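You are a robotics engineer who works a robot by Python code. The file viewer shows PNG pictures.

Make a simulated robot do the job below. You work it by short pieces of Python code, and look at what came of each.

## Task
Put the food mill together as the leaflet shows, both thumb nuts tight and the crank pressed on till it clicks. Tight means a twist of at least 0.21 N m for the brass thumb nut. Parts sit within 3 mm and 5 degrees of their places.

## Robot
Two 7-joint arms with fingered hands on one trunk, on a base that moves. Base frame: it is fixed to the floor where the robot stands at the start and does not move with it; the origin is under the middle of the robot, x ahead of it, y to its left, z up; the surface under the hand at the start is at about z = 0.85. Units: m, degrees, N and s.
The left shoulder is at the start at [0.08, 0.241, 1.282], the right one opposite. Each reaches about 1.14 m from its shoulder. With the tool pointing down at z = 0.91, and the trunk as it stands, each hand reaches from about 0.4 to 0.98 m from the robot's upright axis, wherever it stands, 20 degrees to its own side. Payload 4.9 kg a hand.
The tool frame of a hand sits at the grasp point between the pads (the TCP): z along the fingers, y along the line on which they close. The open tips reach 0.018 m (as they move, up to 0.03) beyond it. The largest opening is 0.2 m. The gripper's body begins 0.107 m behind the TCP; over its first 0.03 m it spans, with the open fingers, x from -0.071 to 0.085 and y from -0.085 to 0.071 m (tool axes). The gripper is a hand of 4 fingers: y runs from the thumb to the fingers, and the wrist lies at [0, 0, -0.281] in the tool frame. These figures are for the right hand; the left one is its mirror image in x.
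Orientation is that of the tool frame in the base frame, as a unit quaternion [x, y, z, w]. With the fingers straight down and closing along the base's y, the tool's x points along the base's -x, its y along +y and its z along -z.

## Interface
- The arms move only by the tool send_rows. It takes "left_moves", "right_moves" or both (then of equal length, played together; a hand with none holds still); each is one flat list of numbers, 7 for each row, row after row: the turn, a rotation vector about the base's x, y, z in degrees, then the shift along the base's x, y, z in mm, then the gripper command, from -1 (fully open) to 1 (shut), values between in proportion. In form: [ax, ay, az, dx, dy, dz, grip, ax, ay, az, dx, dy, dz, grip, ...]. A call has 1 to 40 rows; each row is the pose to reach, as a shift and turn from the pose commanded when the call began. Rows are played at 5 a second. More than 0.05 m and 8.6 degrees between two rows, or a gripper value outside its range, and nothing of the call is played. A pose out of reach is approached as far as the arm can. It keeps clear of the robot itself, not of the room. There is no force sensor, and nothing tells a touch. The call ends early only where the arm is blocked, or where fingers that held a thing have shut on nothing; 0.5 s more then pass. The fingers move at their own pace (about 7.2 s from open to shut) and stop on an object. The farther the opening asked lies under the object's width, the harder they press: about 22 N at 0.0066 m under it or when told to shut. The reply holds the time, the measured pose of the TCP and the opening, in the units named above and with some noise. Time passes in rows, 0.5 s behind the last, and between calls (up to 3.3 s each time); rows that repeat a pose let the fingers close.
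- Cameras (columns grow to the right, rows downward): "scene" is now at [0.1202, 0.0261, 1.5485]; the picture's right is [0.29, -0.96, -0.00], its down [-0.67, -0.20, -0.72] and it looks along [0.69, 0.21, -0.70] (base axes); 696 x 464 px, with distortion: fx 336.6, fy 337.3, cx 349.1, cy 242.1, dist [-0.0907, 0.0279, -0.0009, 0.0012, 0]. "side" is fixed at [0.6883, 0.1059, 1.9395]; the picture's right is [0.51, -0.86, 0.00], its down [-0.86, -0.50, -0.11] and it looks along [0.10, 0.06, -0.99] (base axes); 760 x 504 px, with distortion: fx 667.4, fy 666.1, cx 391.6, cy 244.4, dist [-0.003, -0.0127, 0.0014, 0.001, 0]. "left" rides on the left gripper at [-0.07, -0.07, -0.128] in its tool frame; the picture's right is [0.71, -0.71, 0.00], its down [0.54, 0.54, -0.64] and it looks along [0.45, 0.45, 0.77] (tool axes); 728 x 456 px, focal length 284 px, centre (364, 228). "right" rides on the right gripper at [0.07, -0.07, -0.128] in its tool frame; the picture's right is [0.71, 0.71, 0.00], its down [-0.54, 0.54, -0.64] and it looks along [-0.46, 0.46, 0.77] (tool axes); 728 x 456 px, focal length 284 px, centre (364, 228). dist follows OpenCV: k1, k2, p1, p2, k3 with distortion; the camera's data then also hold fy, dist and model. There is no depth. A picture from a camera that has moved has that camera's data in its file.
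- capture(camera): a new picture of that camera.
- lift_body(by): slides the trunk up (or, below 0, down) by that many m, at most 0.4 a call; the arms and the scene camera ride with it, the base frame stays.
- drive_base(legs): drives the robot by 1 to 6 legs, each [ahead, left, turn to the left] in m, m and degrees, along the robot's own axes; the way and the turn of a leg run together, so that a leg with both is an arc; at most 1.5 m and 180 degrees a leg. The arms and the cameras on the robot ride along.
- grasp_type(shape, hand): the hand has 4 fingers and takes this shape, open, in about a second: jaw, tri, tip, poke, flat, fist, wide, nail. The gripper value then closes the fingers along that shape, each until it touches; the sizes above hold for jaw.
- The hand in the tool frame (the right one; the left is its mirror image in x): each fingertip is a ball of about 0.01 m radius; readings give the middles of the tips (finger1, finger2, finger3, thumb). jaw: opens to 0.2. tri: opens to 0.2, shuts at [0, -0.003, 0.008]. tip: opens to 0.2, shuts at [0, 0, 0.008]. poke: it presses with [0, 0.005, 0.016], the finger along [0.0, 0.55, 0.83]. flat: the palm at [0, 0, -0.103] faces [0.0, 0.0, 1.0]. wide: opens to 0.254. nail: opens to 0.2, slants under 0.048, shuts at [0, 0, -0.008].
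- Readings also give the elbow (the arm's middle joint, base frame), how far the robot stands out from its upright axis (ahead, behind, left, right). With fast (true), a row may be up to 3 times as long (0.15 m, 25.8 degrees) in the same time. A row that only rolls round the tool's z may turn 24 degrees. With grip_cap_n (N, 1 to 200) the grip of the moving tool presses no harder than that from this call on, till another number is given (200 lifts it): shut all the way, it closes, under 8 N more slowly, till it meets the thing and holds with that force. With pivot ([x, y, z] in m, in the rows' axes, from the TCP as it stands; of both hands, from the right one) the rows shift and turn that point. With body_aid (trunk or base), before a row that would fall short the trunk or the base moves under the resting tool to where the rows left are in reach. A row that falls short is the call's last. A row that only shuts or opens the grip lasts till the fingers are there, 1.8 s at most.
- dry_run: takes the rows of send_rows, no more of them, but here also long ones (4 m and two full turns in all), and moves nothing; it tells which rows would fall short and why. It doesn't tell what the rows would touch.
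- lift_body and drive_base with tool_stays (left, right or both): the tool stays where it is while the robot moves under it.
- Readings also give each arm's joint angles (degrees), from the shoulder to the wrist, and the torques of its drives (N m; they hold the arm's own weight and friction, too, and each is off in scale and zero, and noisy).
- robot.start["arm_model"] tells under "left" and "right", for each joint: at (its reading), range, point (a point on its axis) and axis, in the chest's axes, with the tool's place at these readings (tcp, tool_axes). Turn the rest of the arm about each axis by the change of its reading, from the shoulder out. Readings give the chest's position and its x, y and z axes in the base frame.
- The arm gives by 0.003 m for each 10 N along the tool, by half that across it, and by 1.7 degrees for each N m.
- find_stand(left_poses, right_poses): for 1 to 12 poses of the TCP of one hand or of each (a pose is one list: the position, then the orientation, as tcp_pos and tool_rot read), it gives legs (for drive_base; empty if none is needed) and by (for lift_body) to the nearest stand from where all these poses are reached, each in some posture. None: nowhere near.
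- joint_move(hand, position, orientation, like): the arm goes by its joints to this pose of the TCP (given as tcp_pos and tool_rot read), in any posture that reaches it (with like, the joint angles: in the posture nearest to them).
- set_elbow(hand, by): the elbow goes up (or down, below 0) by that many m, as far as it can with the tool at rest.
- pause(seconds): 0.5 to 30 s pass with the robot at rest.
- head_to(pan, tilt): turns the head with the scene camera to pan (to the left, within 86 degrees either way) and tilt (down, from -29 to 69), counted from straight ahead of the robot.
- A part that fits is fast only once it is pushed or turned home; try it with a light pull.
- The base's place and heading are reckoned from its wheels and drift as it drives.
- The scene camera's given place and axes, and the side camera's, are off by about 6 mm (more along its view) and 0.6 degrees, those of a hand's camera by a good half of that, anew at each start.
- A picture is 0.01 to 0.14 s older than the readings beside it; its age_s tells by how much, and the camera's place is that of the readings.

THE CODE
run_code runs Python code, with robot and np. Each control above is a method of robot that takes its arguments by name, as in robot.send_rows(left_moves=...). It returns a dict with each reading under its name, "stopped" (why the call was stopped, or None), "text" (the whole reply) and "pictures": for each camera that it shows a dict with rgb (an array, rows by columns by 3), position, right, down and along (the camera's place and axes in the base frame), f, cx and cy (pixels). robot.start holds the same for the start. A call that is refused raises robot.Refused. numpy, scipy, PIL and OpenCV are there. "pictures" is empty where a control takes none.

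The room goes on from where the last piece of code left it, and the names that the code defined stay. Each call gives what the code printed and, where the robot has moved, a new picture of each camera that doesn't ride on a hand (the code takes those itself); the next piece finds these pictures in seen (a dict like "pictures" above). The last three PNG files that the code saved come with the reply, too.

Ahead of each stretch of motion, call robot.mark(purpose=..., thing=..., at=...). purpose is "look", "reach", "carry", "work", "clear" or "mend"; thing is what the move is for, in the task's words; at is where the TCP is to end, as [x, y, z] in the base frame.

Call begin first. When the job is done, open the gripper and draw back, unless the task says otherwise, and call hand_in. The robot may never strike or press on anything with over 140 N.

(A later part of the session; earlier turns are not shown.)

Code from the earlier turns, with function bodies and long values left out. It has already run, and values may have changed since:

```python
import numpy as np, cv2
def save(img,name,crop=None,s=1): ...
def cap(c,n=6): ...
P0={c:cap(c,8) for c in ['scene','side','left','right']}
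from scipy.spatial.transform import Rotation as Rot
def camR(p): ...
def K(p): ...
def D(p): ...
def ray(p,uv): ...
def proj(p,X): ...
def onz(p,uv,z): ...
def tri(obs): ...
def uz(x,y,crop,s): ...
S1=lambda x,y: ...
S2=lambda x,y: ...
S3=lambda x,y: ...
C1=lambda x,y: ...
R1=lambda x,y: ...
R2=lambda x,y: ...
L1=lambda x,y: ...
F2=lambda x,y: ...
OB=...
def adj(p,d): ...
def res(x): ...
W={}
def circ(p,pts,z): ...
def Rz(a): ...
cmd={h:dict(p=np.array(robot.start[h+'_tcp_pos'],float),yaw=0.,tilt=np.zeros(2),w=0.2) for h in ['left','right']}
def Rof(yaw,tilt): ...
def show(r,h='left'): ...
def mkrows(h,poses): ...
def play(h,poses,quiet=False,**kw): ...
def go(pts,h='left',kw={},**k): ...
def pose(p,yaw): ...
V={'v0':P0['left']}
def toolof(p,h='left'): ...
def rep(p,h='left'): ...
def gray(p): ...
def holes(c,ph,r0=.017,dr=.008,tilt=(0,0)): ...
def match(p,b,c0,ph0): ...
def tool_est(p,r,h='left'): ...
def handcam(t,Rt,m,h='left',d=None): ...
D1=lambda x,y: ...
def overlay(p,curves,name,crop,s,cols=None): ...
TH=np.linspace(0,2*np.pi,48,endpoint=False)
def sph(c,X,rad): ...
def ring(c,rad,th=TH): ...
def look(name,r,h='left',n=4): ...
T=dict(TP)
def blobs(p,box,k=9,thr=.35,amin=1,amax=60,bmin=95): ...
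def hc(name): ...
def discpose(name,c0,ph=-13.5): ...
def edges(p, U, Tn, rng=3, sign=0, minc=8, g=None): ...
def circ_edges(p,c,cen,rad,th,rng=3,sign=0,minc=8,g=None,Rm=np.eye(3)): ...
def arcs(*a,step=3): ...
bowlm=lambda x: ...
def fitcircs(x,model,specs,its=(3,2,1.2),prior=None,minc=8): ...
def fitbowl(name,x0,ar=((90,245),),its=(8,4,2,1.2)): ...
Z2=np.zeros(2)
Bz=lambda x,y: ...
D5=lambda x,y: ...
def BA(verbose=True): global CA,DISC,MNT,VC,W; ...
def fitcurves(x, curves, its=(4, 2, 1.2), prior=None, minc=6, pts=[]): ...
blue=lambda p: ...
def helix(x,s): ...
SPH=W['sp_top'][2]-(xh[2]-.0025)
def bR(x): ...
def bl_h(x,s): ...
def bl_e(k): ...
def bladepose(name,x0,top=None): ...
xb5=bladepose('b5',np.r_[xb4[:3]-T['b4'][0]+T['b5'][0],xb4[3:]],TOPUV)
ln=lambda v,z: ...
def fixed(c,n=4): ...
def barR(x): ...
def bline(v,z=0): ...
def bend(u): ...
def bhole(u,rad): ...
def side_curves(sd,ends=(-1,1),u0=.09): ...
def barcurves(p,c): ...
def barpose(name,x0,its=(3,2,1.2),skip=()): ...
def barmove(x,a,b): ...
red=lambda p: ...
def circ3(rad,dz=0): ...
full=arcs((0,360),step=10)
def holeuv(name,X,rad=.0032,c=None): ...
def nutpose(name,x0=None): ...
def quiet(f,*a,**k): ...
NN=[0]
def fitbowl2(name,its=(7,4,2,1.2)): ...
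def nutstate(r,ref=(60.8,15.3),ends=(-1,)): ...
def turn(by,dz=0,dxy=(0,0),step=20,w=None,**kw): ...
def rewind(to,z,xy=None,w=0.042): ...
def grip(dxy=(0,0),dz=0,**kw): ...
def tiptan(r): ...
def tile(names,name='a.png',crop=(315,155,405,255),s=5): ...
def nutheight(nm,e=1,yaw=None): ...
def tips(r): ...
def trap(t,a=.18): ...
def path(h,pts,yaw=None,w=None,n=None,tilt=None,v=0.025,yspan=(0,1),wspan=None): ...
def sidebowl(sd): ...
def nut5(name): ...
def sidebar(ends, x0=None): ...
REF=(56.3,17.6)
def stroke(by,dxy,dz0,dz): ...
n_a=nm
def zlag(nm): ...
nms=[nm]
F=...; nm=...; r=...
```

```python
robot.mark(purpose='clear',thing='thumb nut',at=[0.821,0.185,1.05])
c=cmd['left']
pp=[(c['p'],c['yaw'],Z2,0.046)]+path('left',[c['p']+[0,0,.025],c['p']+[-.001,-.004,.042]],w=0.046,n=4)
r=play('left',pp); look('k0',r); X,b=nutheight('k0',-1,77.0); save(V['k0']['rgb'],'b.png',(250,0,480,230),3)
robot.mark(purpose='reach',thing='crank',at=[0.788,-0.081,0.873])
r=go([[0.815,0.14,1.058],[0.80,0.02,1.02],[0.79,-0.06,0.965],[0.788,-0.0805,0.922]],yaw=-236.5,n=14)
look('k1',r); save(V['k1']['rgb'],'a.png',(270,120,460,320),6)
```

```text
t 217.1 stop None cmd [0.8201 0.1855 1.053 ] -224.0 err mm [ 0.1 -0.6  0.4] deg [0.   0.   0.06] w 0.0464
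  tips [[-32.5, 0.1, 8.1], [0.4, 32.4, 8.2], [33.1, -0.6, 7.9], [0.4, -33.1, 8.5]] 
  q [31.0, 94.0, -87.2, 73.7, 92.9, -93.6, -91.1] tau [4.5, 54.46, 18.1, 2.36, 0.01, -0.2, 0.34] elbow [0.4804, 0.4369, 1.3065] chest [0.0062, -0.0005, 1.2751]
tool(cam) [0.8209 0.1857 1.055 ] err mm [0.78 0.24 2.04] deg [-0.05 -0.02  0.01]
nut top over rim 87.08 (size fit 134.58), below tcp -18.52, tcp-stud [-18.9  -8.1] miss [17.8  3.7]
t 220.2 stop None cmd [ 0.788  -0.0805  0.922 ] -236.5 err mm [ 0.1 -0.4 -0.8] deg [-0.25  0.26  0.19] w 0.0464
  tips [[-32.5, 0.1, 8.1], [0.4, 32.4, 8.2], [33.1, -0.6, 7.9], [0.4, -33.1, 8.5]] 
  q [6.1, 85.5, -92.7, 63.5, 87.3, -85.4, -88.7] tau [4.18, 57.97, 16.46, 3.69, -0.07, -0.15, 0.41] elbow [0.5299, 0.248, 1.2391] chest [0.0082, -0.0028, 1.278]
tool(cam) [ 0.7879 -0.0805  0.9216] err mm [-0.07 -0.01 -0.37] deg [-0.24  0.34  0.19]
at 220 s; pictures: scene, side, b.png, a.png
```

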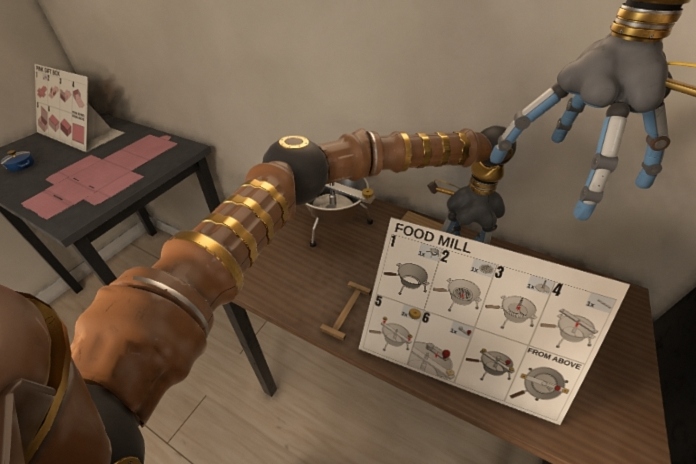

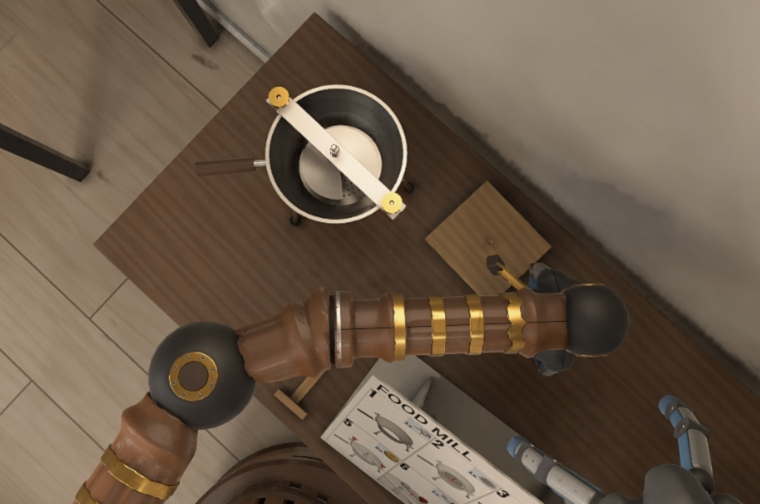

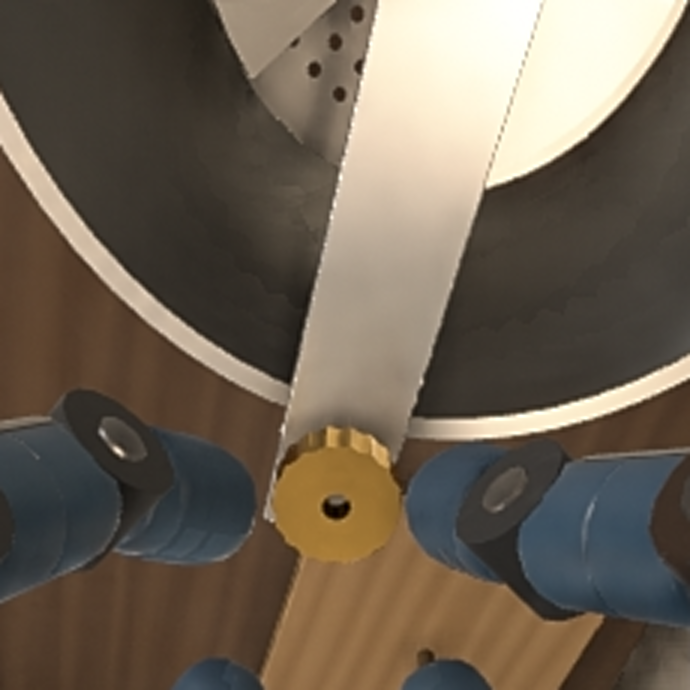

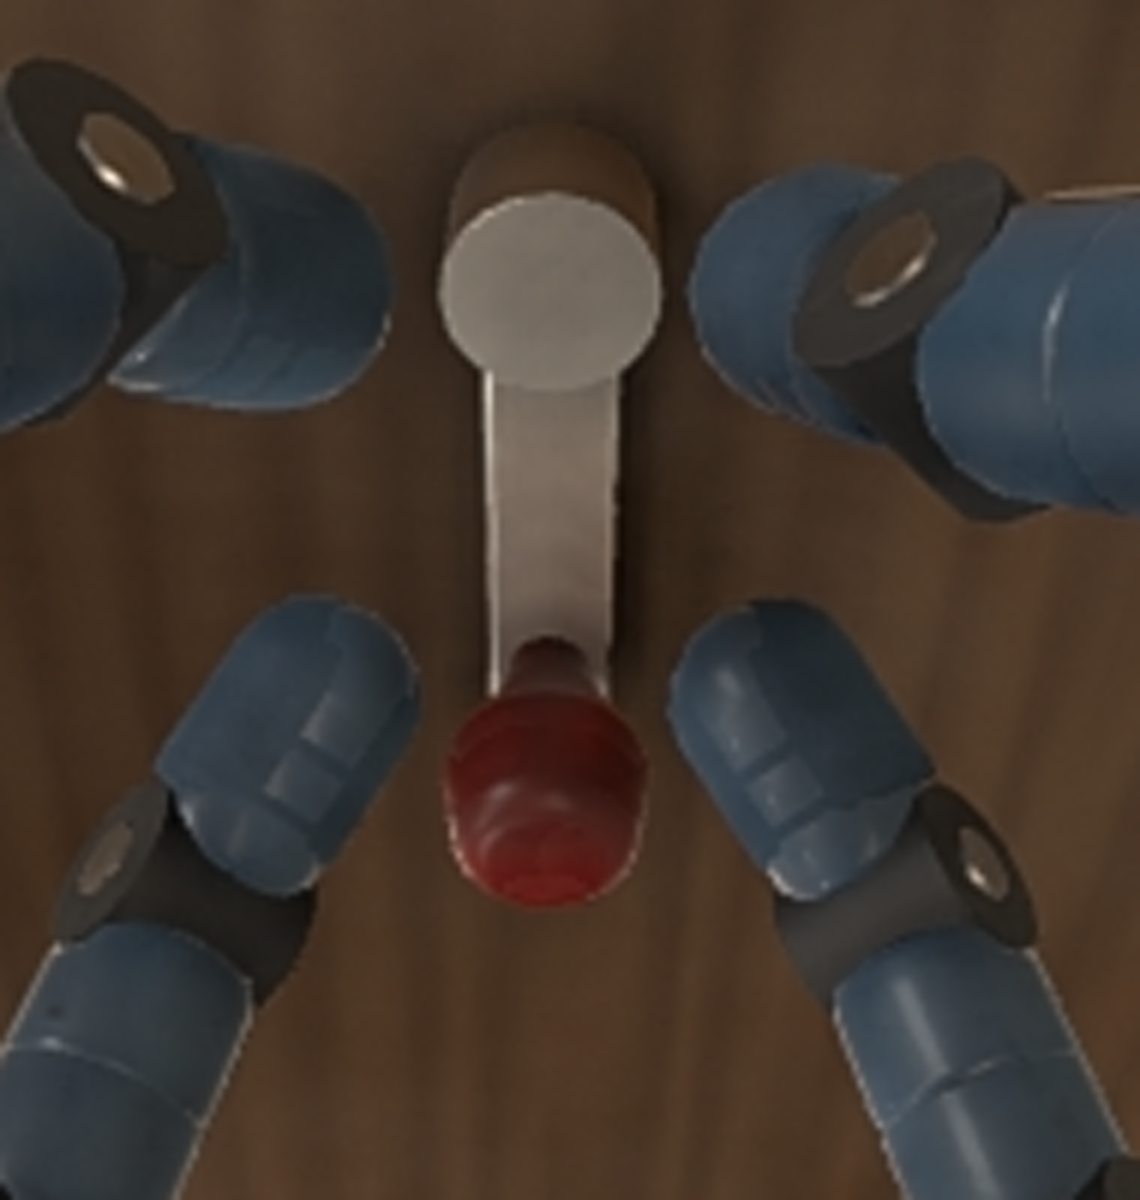

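```python
ck=hc('k1');cb=VC['b1'];s0=dict(VC['side']);s0['rgb']=P0['side']['rgb']
hubc=lambda rad,dz:(lambda x,s: Rot.from_rotvec([x[3],x[4],0]).apply(ring([0,0,dz],x[5] if rad is None else rad,s))+x[:3])
xk=fitcurves(np.r_[W['hub'],0,0,.013],[(V['k1'],ck,hubc(None,0),full,1,blue(V['k1'])),(V['b1'],cb,hubc(None,0),arcs((-55,215),step=10),1,blue(V['b1'])),(V['m1'],hc('m1'),hubc(None,0),arcs((10,170),step=10),1,blue(V['m1']))]);print(xk,np.degrees(xk[3:5]))
xk1=fitcurves(xk,[(V['k1'],ck,hubc(None,0),full,1,blue(V['k1']))],prior=lambda x:np.array([(x[5]-.013)*1e5]));print(xk1,np.degrees(xk1[3:5]))
def armedge(sg): return lambda x,s: xk[:3]+np.c_[s*np.cos(x[0])-sg*x[1]*np.sin(x[0]),s*np.sin(x[0])+sg*x[1]*np.cos(x[0]),x[2]+x[3]*(s-.03)]
sa=np.linspace(.018,.05,20)
xa=fitcurves(np.array([np.radians(-101.5),.008,-.008,0]),[(V[v],c_,armedge(sg),sa,-sg,blue(V[v])) for v,c_ in [('k1',ck),('b1',cb)] for sg in (1,-1)]+[(s0,s0,armedge(sg),sa,-sg,blue(s0)) for sg in (1,-1)]+[(P0['right'],VC['right'],armedge(sg),sa,-sg,blue(P0['right'])) for sg in (1,-1)]);print(np.degrees(xa[0]),xa)
print('knob top',tri([(ck,uz(544,872,(270,120),6)),(VC['side'],OB['knob']['side']),(VC['right'],OB['knob']['right'])]))
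print('arm end corner',tri([(VC['d2'],F2(98,694)),(VC['right'],R1(240,122))]))
A=np.linspace([.788,-.081,1.152],[.53,.245,1.205],100);Bq=np.linspace([.615,.092,1.118],[.58,-.2,1.118],100);print('forearm axis to leaflet',np.linalg.norm(A[:,None]-Bq,axis=2).min())
save(V['b1']['rgb'],'a.png',(90,40,245,110),9);save(V['d2']['rgb'],'b.png',(15,330,110,395),10)
overlay(V['k1'],[proj(ck,hubc(.013,0)(xk1,TH)),proj(ck,hubc(.013,-.019)(xk1,TH[:22]))],'c.png',(330,130,395,200),10)
```

```text
n [35, 27, 15] med 0.171
[ 0.7883 -0.0796  0.8723  0.022  -0.0038  0.013 ] [ 1.2622 -0.2151]
n [35] med 0.068
[ 0.7882 -0.0794  0.8723  0.0153 -0.0102  0.013 ] [ 0.8761 -0.5824]
n [19, 20, 19, 20, 20, 20, 20, 20] med 0.088
-101.8707651421119 [-1.778   0.009  -0.0153 -0.0018]
knob top (array([ 0.7734, -0.15  ,  0.8961]), [[0.0, -0.8], [0.5, 0.6], [0.1, 0.4]])
arm end corner (array([ 0.7637, -0.1595,  0.8544]), [[0.0, 0.0], [0.0, -0.0]])
forearm axis to leaflet 0.07039703891102266
at 220 s; pictures: a.png, b.png, c.png
```

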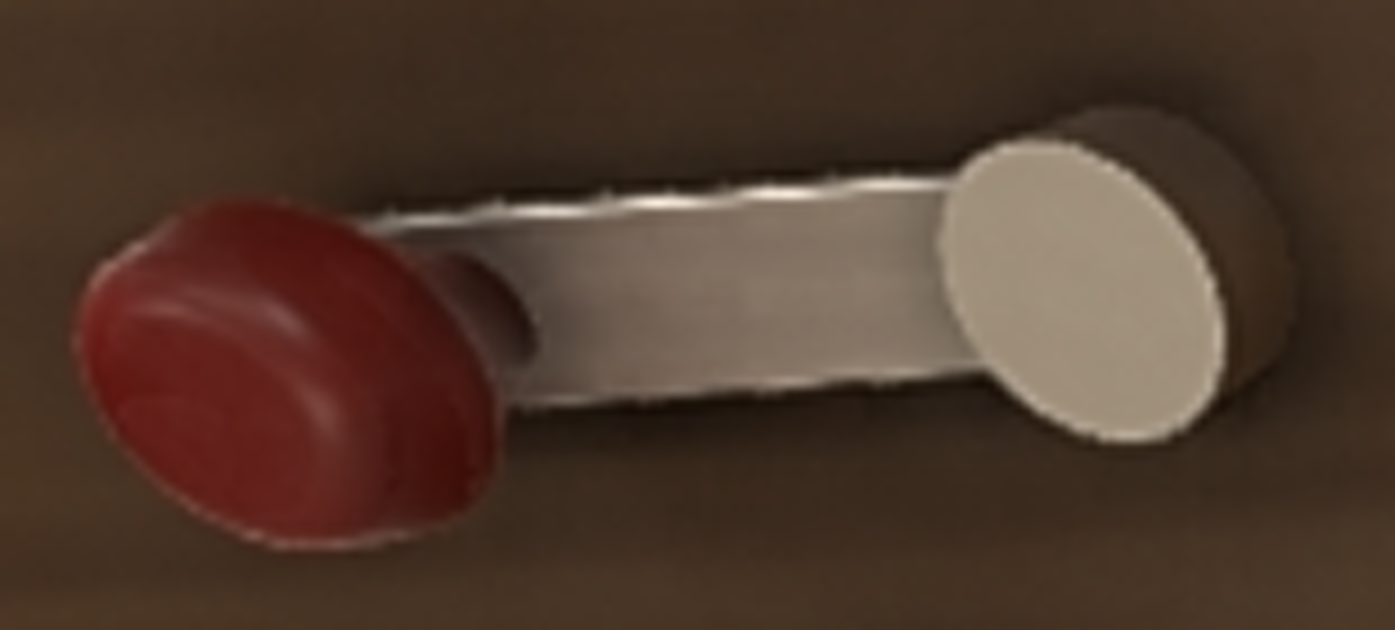

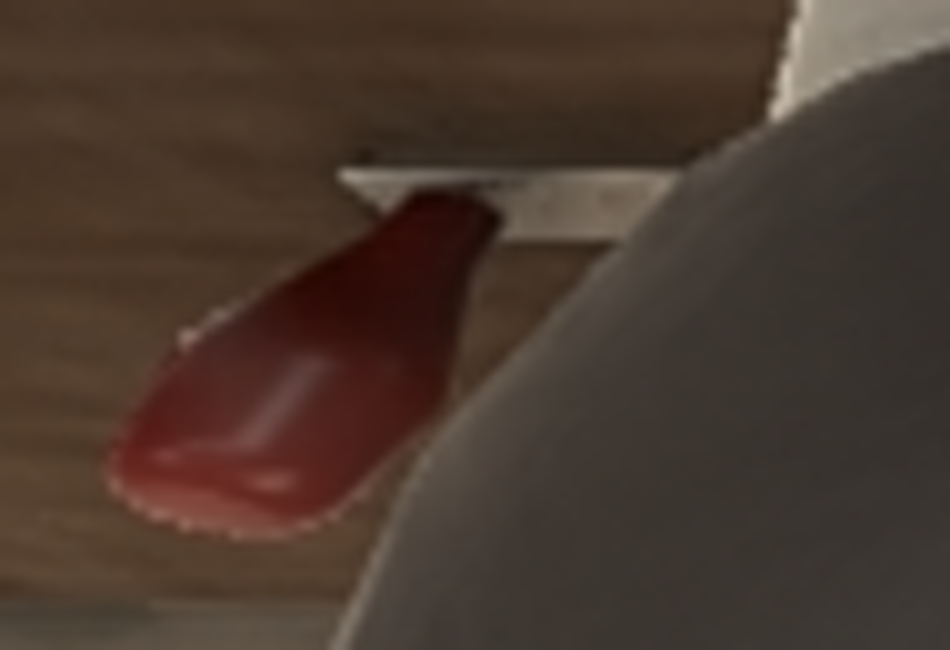

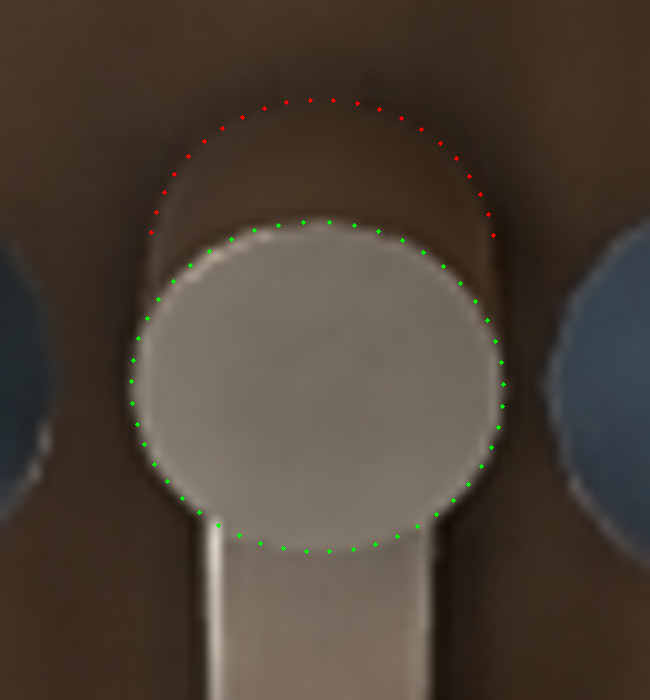

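```python
sd=fixed('side');BOWL=sidebowl(sd);print('bowl',BOWL);save(sd['rgb'],'b.png',(305,120,365,180),10)
pp=path('left',[[0.7881,-0.0801,0.895],[0.7881,-0.0799,0.8738]],w=0.04,n=5,yaw=-236.9)
pp+=[(pp[-1][0],-236.9,Z2,0.0)]*2
r=play('left',pp)
look('k2',r); save(V['k2']['rgb'],'a.png',(280,150,440,370),5)
```

```text
bowl [0.8473 0.2985 0.9855]
t 223.0 stop None cmd [ 0.7881 -0.0799  0.8738] -236.9 err mm [-0.2 -1.3 -0.5] deg [ 0.1  -0.05  0.03] w 0.0214
  tips [[-19.8, -0.6, 8.0], [0.1, 20.1, 6.8], [19.8, -0.6, 7.6], [-0.1, -19.1, 7.1]] 
  q [5.3, 83.0, -95.1, 61.8, 85.9, -82.1, -89.6] tau [4.89, 58.79, 16.16, 3.79, -0.01, -0.03, 0.32] elbow [0.526, 0.2396, 1.2209] chest [0.008, -0.002, 1.2754]
tool(cam) [ 0.7885 -0.0802  0.8736] err mm [ 0.42 -0.31 -0.24] deg [0.04 0.09 0.08]
at 223 s; pictures: scene, side, b.png, a.png
```

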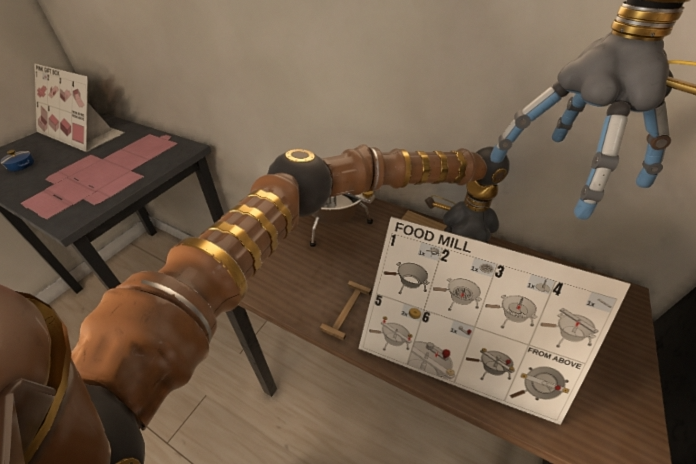

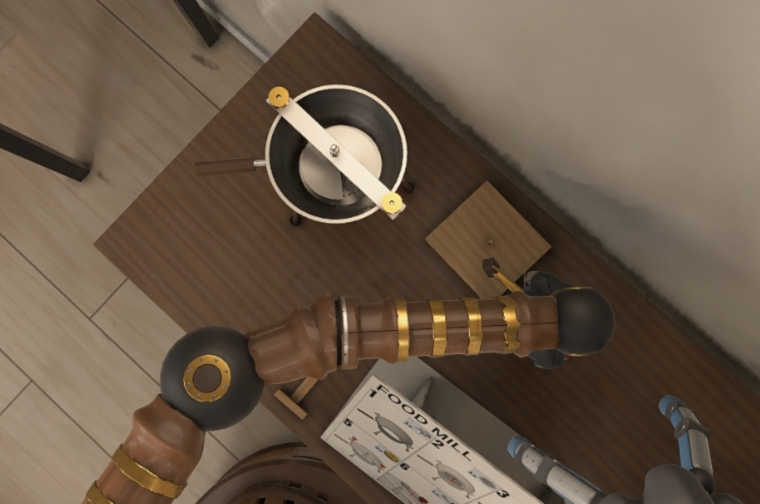

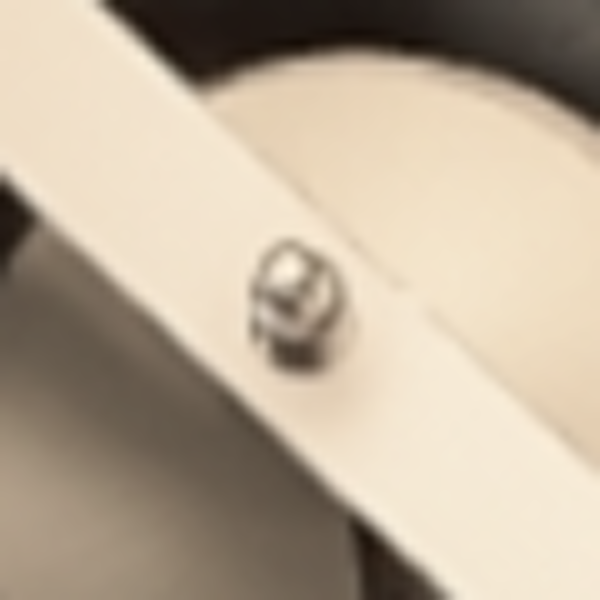

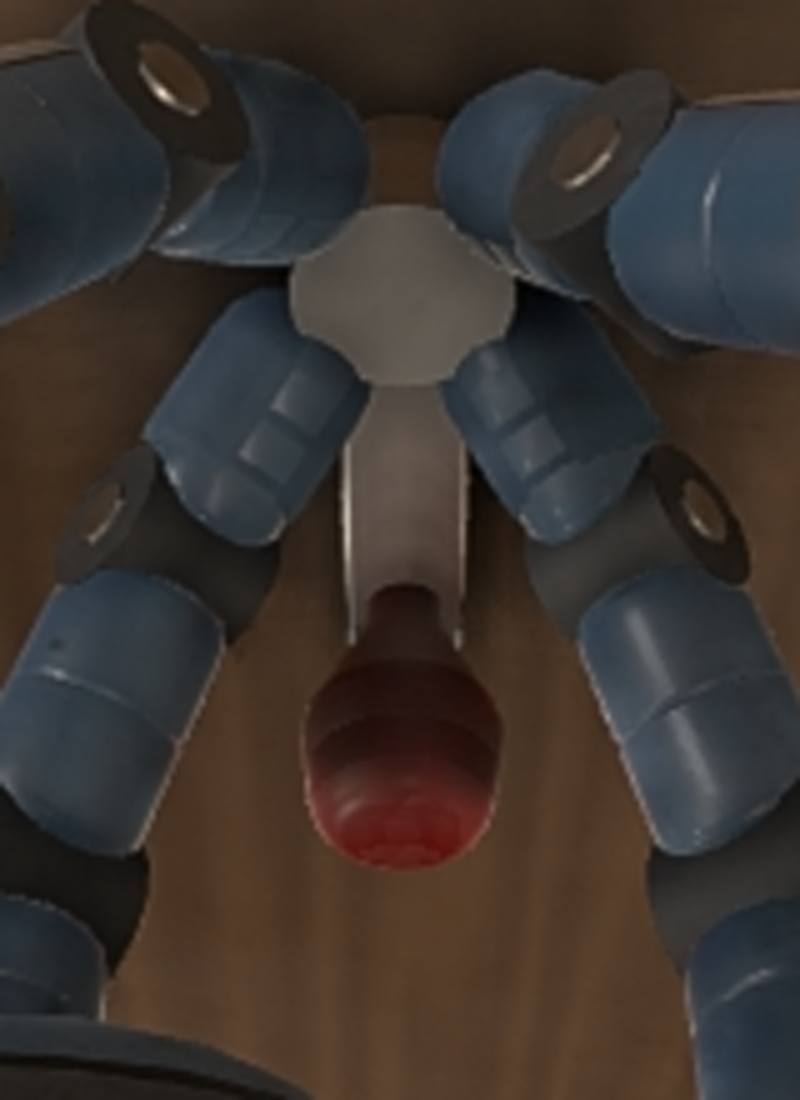

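```python
robot.mark(purpose='carry',thing='crank',at=[0.847,0.298,1.034])
r=go([[0.790,-0.072,0.94],[0.803,0.0,1.035],[0.822,0.15,1.085],[0.841,0.27,1.088],[0.8462,0.2985,1.072]],yaw=-238,n=18)
look('k3',r); save(V['k3']['rgb'],'a.png',(280,110,440,340),5)
def crankpose(name,x0):
    p=V[name];c=hc(name);g=blue(p);az=np.arctan2(*(c['position']-x0[:3])[1::-1])
    Rm=lambda x:Rot.from_rotvec([x[3],x[4],0])
    cr=lambda rad,dz:(lambda x,s: Rm(x).apply(ring([0,0,dz],rad,s))+x[:3])
    ae=lambda sg:(lambda x,s:(Rm(x)*Rot.from_rotvec([0,0,x[5]])).apply(np.c_[s,0*s+sg*.009,0*s-.015])+x[:3])
    vis=np.concatenate([az+np.radians(np.arange(a,b,2.)) for a,b in [(-16,17),(74,104),(166,195),(256,286)]])
    m=(red(p)>1.6*p['rgb'][:,:,1].astype(float))&(red(p)>45);m[:295]=0;m[345:]=0;m[:,:335]=0;m[:,388:]=0;ys,xs=np.nonzero(m);kb=np.array([xs.mean(),np.percentile(ys,98)])
    global KOFF
    kf=lambda x:(Rm(x)*Rot.from_rotvec([0,0,x[5]])).apply([.08,0,.024])+x[:3]
    if name=='k2':
        x=fitcurves(np.array(x0),[(p,c,cr(.013,0),vis,0,red(p))]+[(p,c,ae(sg),np.linspace(.035,.065,15),0,g) for sg in (1,-1)],its=(3,2,1.2),minc=2,prior=lambda x:(x[3:5]-x0[3:5])*1e3);KOFF=kb-proj(c,kf(x))
    else: x=fitcurves(np.array(x0),[(p,c,cr(.013,0),vis,0,red(p))]+[(p,c,ae(sg),np.linspace(.035,.065,15),0,g) for sg in (1,-1)],its=(2,1.5,1.2),minc=2,pts=[(c,kf,kb-KOFF,5)])
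    foot=Rm(x).apply([0,0,-.02])+x[:3]
    print(name,'top rel',np.round((x[:3]-T[name][0])*1e3,1),'tilt,yaw',np.degrees(x[3:]),'foot rel',np.round((foot-T[name][0])*1e3,1),'uv',proj(c,x[:3]),'knob',kb);return x,foot
xk2,_=crankpose('k2',np.r_[T['k2'][0]+[0,0,-.0025],0,0,np.radians(-101.9)])
xk3,foot=crankpose('k3',np.r_[xk2[:3]-T['k2'][0]+T['k3'][0],0,0,np.radians(-103)])
b3=fitbowl2('k3');print(b3,'foot-bowl',(foot-b3)*1e3)
```

```text
t 227.1 stop None cmd [0.8462 0.2985 1.072 ] -238.0 err mm [0.6 0.1 0.2] deg [0.16 0.04 0.1 ] w 0.0209
  tips [[-19.3, -0.2, 8.5], [0.1, 20.1, 6.8], [18.8, -1.3, 8.3], [-0.1, -19.4, 7.0]] 
  q [36.2, 95.3, -86.9, 66.3, 93.2, -94.8, -117.5] tau [4.47, 58.24, 16.92, 2.84, -0.03, -0.16, 0.29] elbow [0.4621, 0.4719, 1.3208] chest [0.0079, 0.0012, 1.2776]
tool(cam) [0.8475 0.2992 1.074 ] err mm [1.31 0.66 2.  ] deg [ 0.24 -0.02  0.03]
n [62, 15, 14] med 0.08
k2 top rel [-0.   0.9 -2.4] tilt,yaw [   0.0013   -0.0006 -101.9414] foot rel [ -0.    0.9 -22.4] uv [359.9348 209.5075] knob [359.7962 323.    ]
n [62, 13, 12] med 0.103
k3 top rel [-0.1  0.7 -2.1] tilt,yaw [   2.1826   -1.7536 -102.6982] foot rel [  0.5   1.4 -22.1] uv [359.8399 210.1088] knob [359.7356 320.    ]
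[0.8469 0.2977 0.9854] foot-bowl [ 0.759   2.6371 65.6057]
at 227 s; pictures: scene, side, a.png
```

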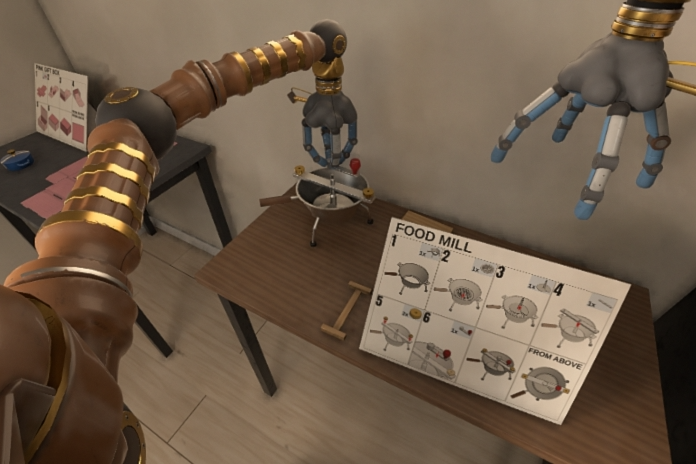

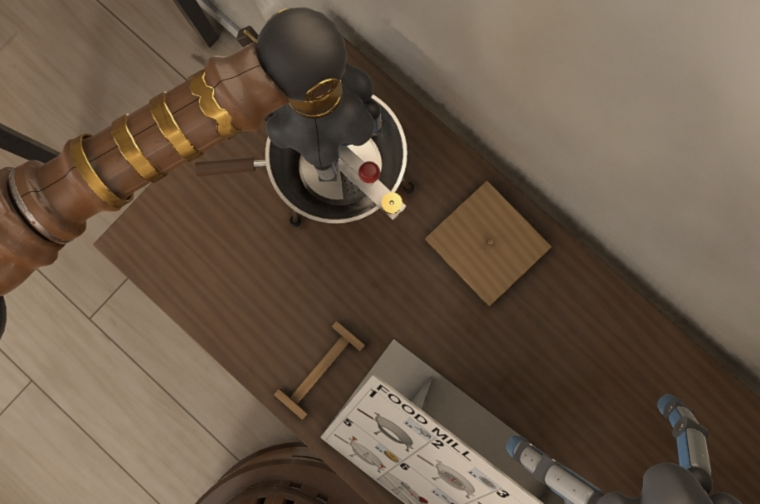

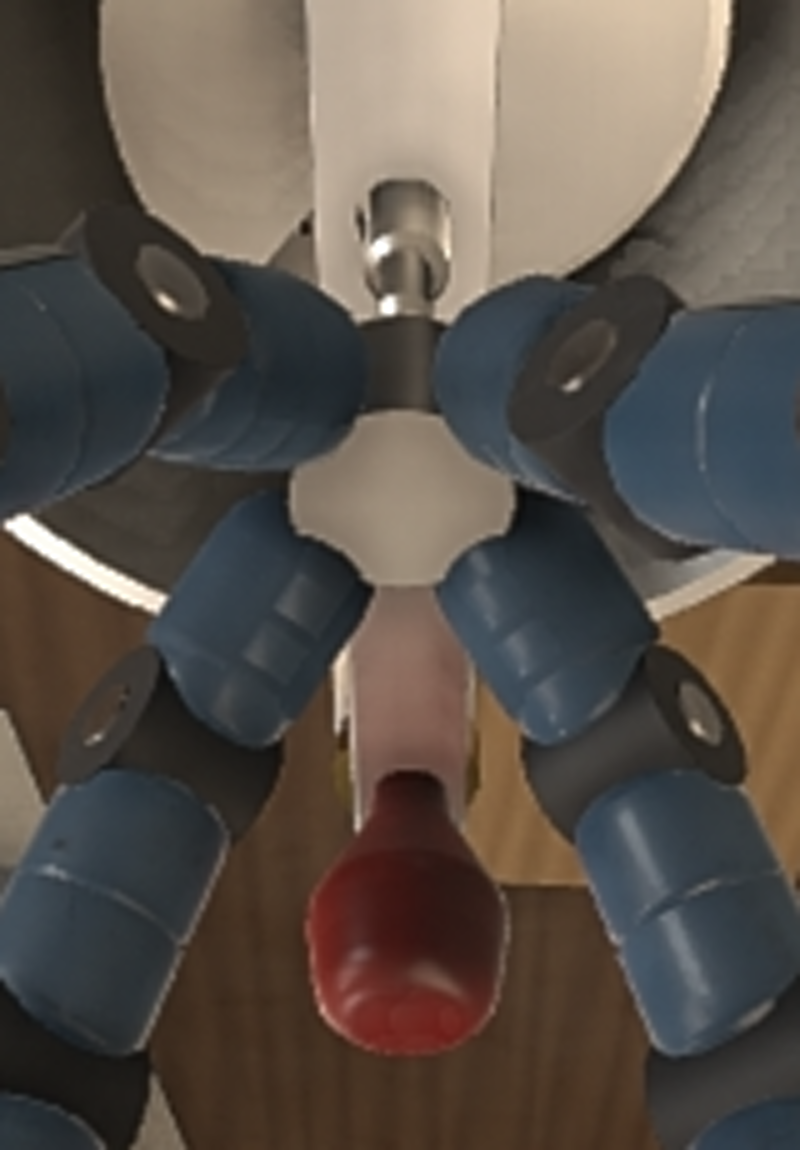

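```python
c3=hc('k3')
sh,e=tri([(VC['b1'],Bz(538,891)),(VC['d5'],D5(240,866))]);dsh=W['sp_top'][2]-sh[2];print('shoulder ring below top',dsh,e)
ztop=b3[2]+.0392
A1=onz(c3,(360.2,173.9),ztop-.0015);A2=onz(c3,uz(406,266,(280,110),5),ztop-dsh);A3=onz(sd,uz(288,268,(305,120),10),.9855+.0392)
print((A1-b3)*1e3,(A2-b3)*1e3,(A3-BOWL)*1e3,'tcp-bowl',(T['k3'][0]-b3)*1e3)
sp=np.r_[(A1[:2]+A2[:2])/2,ztop]
overlay(V['k3'],[proj(c3,ring(sp-[0,0,.0015],.004)),proj(c3,ring(sp-[0,0,dsh],.006)),proj(c3,ring(b3+[0,0,.008],.007))],'a.png',(340,138,382,184),18)
```

```text
shoulder ring below top 0.015109487023977741 [[0.1, 0.3], [-0.1, -0.2]]
[-1.0129 -1.3349 37.7   ] [-0.3578  0.2419 24.0905] [-0.4517 -0.4696 39.2   ] tcp-bowl [ 0.2378  1.1972 87.7214]
at 227 s; pictures: a.png
```

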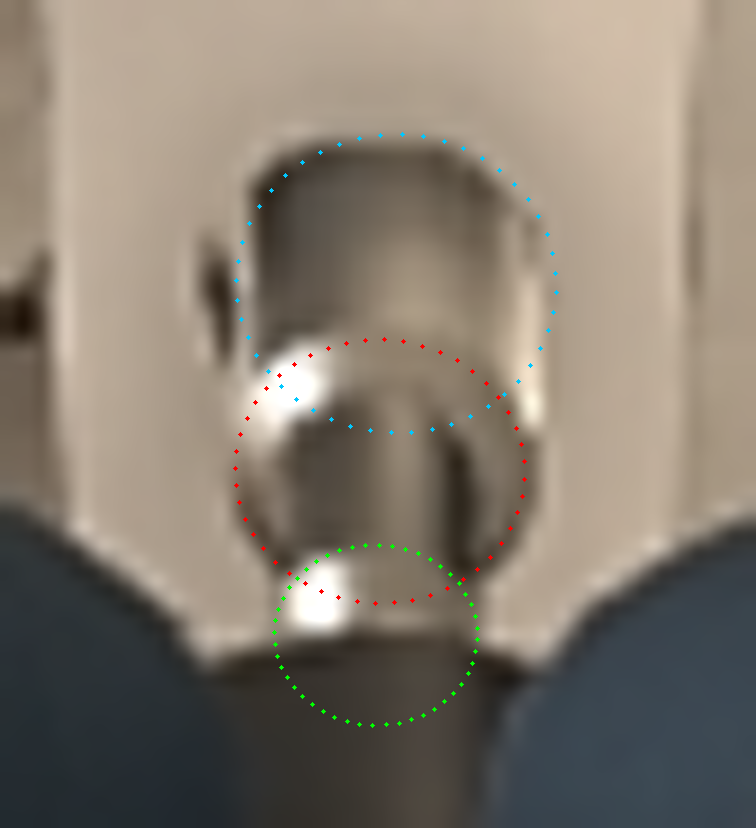

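```python
TK=np.array([-2.35,.54]);SK=cmd['left']['p'][:2]+np.array([-.0009,-.0021])
def kstate(r,ref=(58.5,17.3)):
    NN[0]+=1;nm='s%d'%NN[0];quiet(look,nm,r,n=2);ta=r['left_joint torques'];c=cmd['left']
    F=-((ta[1]-ref[0])*.68/.75**2+(ta[2]-ref[1])*.37/.5**2)/(.68**2/.75**2+.37**2/.5**2)
    b=fitbowl2(nm);p=V[nm]
    m=(red(p)>1.9*p['rgb'][:,:,1].astype(float))&(red(p)>45);m[:295]=0;m[345:]=0;m[:,:335]=0;m[:,388:]=0;ys,xs=np.nonzero(m)
    col=gray(p)[183:199,356:365].mean(1);dd=np.clip(np.diff(col),0,None)**2;ye=183.5+(dd*np.arange(len(dd))).sum()/dd.sum()
    print(nm,'cmdz %.1f F %.1f'%(c['p'][2]*1e3,F),'tcp-rim',np.round((T[nm][0]-b)*1e3,1),'err',np.round((T[nm][0]-c['p'])*1e3,1),'hub edge %.1f knob %.1f %.1f'%(ye,xs.mean(),np.percentile(ys,98)),'w',r['left_width'],'tau',ta);return F,nm
r=go([[*SK,1.054],[*SK,1.041]],tilt=TK,yaw=-238.6,n=7,yspan=(0,.5),kw=dict(quiet=True));F,nm=kstate(r)
tile(['k2','k3',nm],crop=(315,140,405,335),s=4)
```

```text
s55 cmdz 1041.0 F 1.1 tcp-rim [-0.8 -1.2 55.9] err [1.3 0.1 0.4] hub edge 191.6 knob 359.0 319.0 w 0.0212 tau [2.68, 56.35, 18.06, 4.29, 0.55, -0.07, 0.41]
at 229 s; pictures: scene, side, a.png
```

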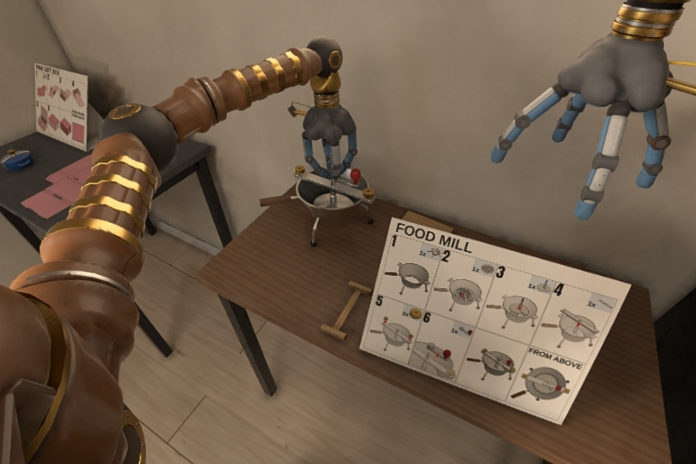

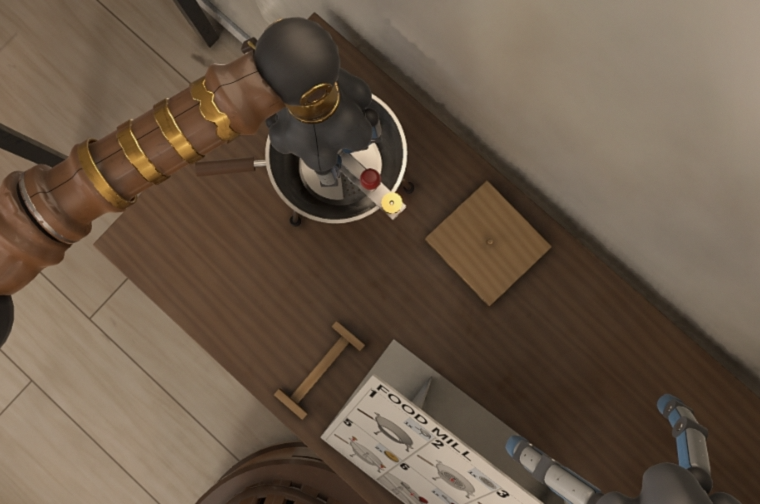

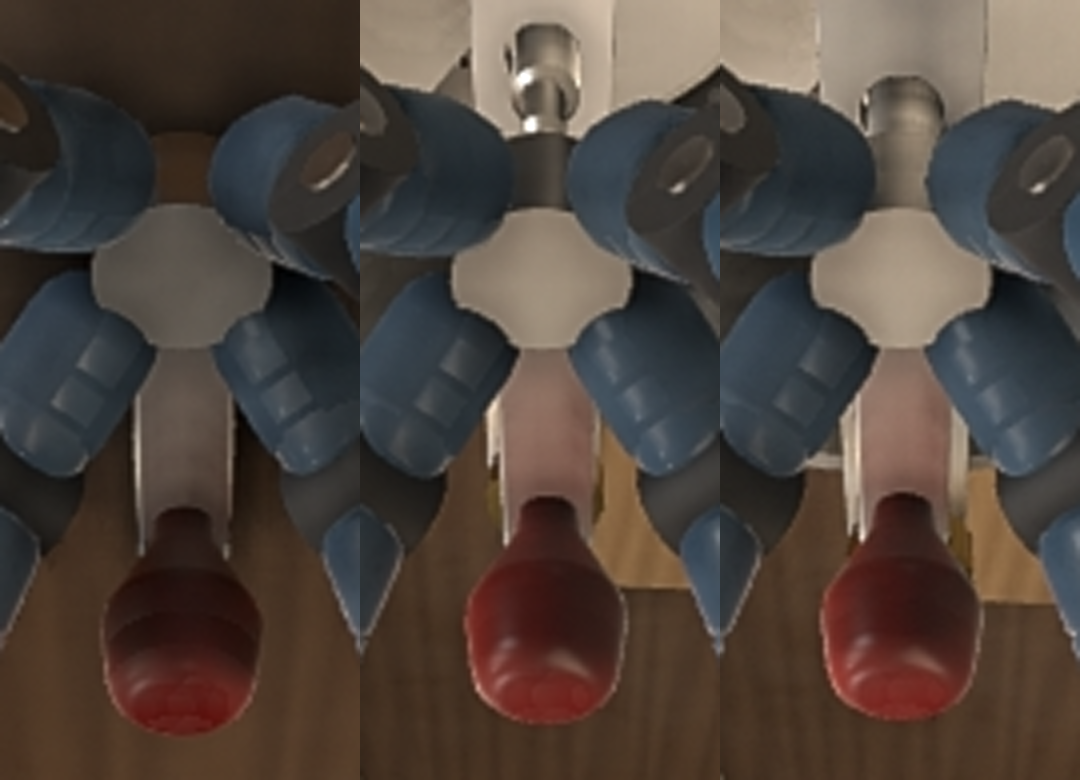

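```python
robot.mark(purpose='work',thing='crank',at=[0.846,0.297,1.033])
nms=[]
for z,n in [(1.035,2),(1.031,2),(1.028,1)]:
    r=go([[*SK,z]],n=n,kw=dict(quiet=True));F,nm=kstate(r);nms.append(nm)
    if F>25: break
tile(nms,crop=(315,140,405,335),s=4)
```

```text
s56 cmdz 1035.0 F 5.3 tcp-rim [-0.6 -1.1 50.9] err [0.5 0.7 1.6] hub edge 191.7 knob 358.7 319.0 w 0.0212 tau [3.11, 53.47, 16.46, 4.04, 0.56, 0.2, 0.43]
s57 cmdz 1031.0 F 12.5 tcp-rim [-0.7 -0.8 49.6] err [0.6 0.8 3.4] hub edge 191.9 knob 358.3 319.0 w 0.0213 tau [0.55, 49.17, 13.38, 5.09, 0.88, 0.13, 0.44]
s58 cmdz 1028.0 F 20.7 tcp-rim [-0.7 -0.7 49.4] err [0.5 0.7 6.2] hub edge 192.3 knob 358.3 319.0 w 0.0213 tau [0.6, 43.94, 10.08, 4.49, 0.61, 0.19, 0.32]
at 231 s; pictures: scene, side, a.png
```

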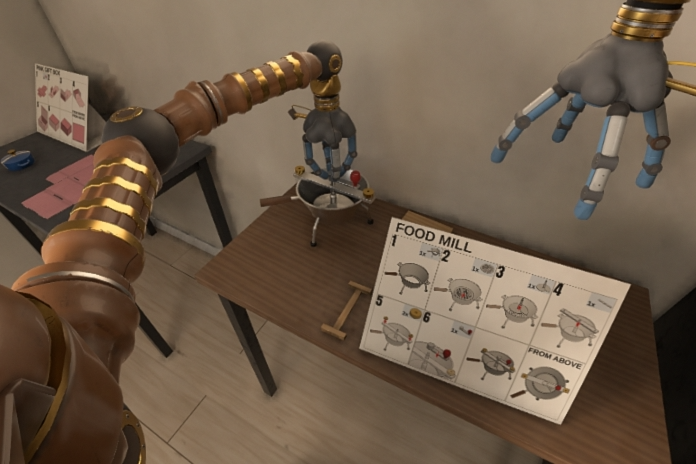

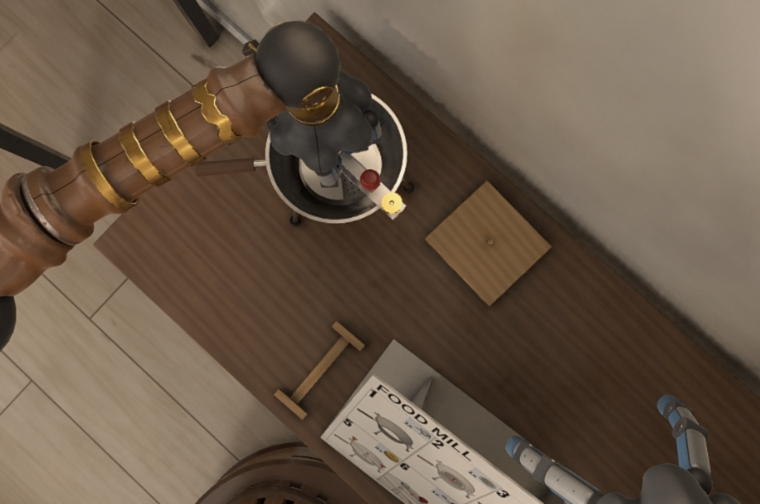

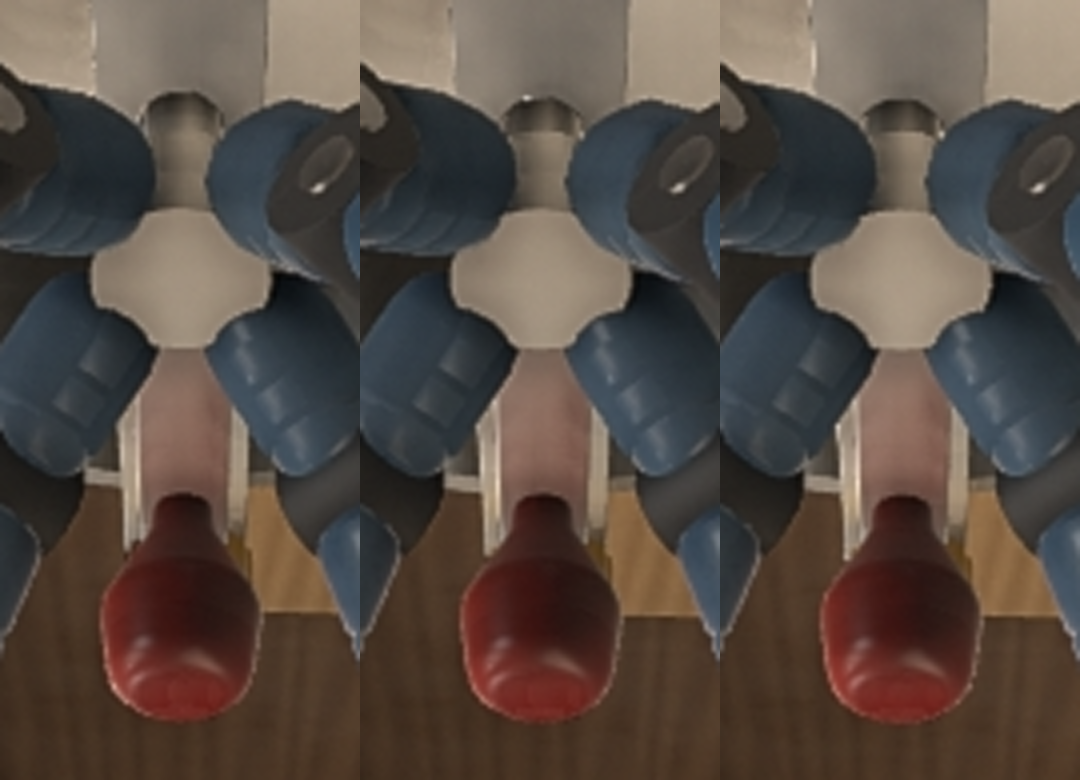

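```python
nms=[nm]
for z in [1.0245,1.021]:
    r=go([[*SK,z]],n=1,kw=dict(quiet=True));F,nm=kstate(r);nms.append(nm)
    if (T[nm][0]-fitbowl2(nm))[2]<.0475: break
tile(nms,crop=(315,140,405,335),s=4)
sc=cap('scene',8);save(sc['rgb'],'b.png',(305,155,375,205),12)
```

```text
s59 cmdz 1024.5 F 30.1 tcp-rim [-0.6 -1.1 49. ] err [0.7 1.  9.9] hub edge 192.3 knob 358.2 319.0 w 0.0222 tau [0.48, 36.84, 7.16, 4.75, 0.61, -0.02, 0.35]
s60 cmdz 1021.0 F 40.2 tcp-rim [-0.6 -1.2 48.7] err [ 0.8  0.7 13.2] hub edge 192.3 knob 358.1 319.0 w 0.0223 tau [-0.74, 31.31, 2.35, 5.05, 0.89, 0.02, 0.28]
at 232 s; pictures: scene, side, a.png, b.png
```

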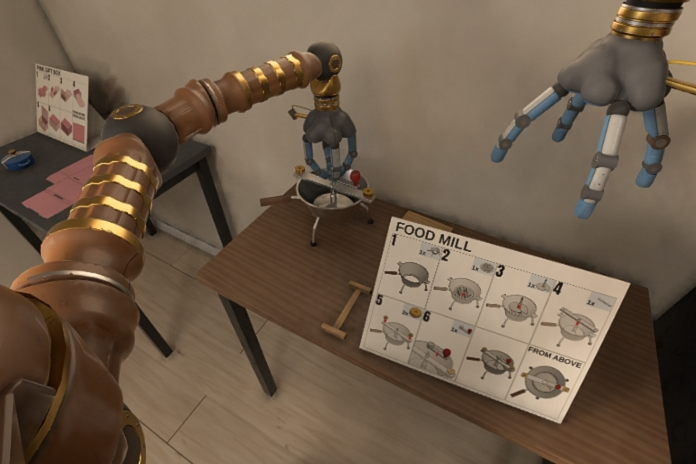

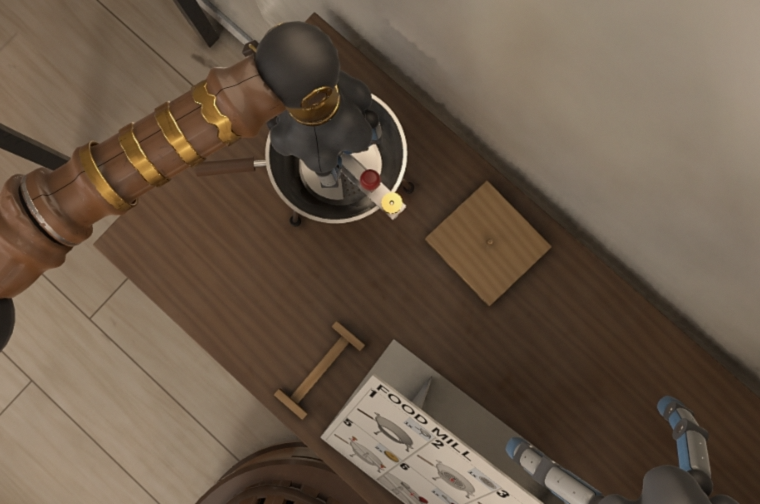

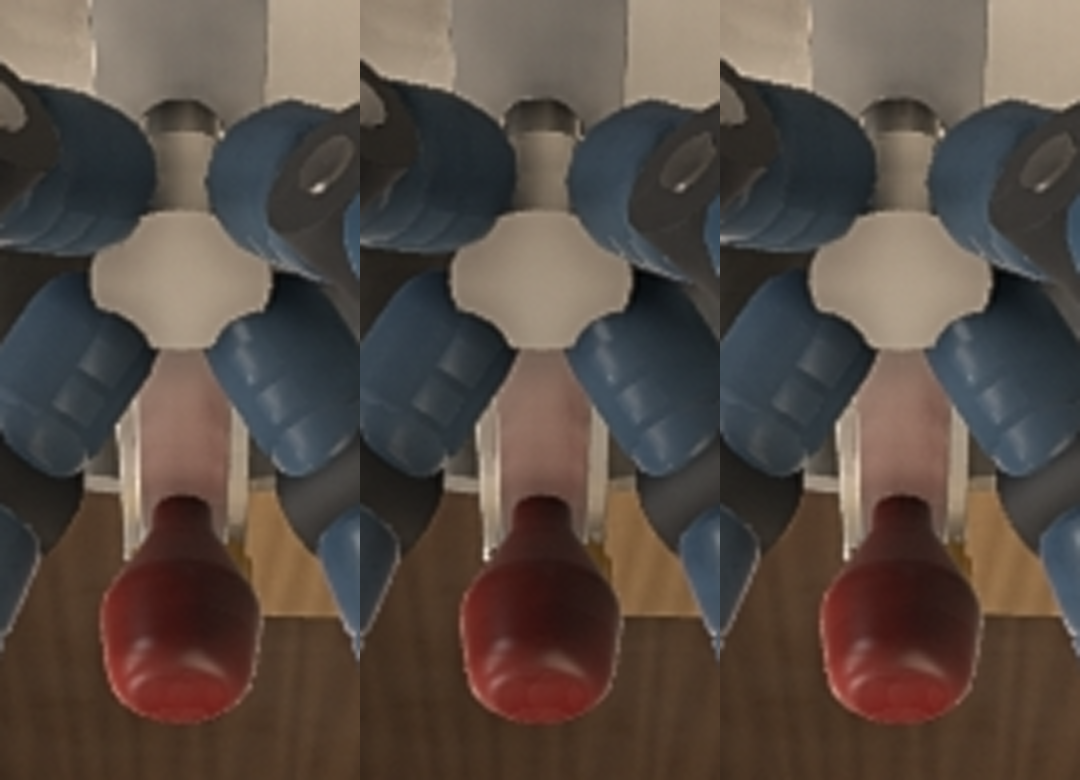

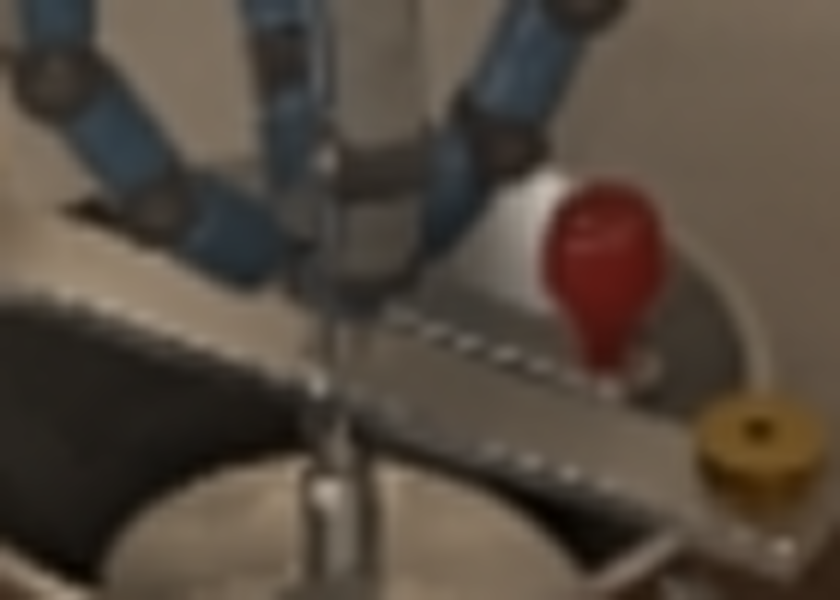

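```python
c_=hc('s22');b_=np.array([.8487,.2995,.9844])
top=onz(c_,(199/1.5-.17,114/1.5-.17),b_[2]+.0392);print((top-b_)*1e3)
overlay(V['s22'],[proj(c_,ring(top,.0028)),proj(c_,ring(top-[0,0,.012],.004)),proj(c_,ring(top-[0,0,.015],.006)),proj(c_,ring(top-[0,0,.0312],.006))],'a.png',(112,30,202,100),12)
save(V['s22']['rgb'],'b.png',(112,30,202,100),12)
c_=hc('b5');top=bR(xb5).apply([0,0,SPH])+xb5[:3]
overlay(V['b5'],[proj(c_,ring(top,.0028)),proj(c_,ring(top-[0,0,.012],.004)),proj(c_,ring(top-[0,0,.015],.006))],'c.png',(340,215,382,262),16)
```

```text
[-0.347  -0.4641 39.2   ]
at 232 s; pictures: a.png, b.png, c.png
```

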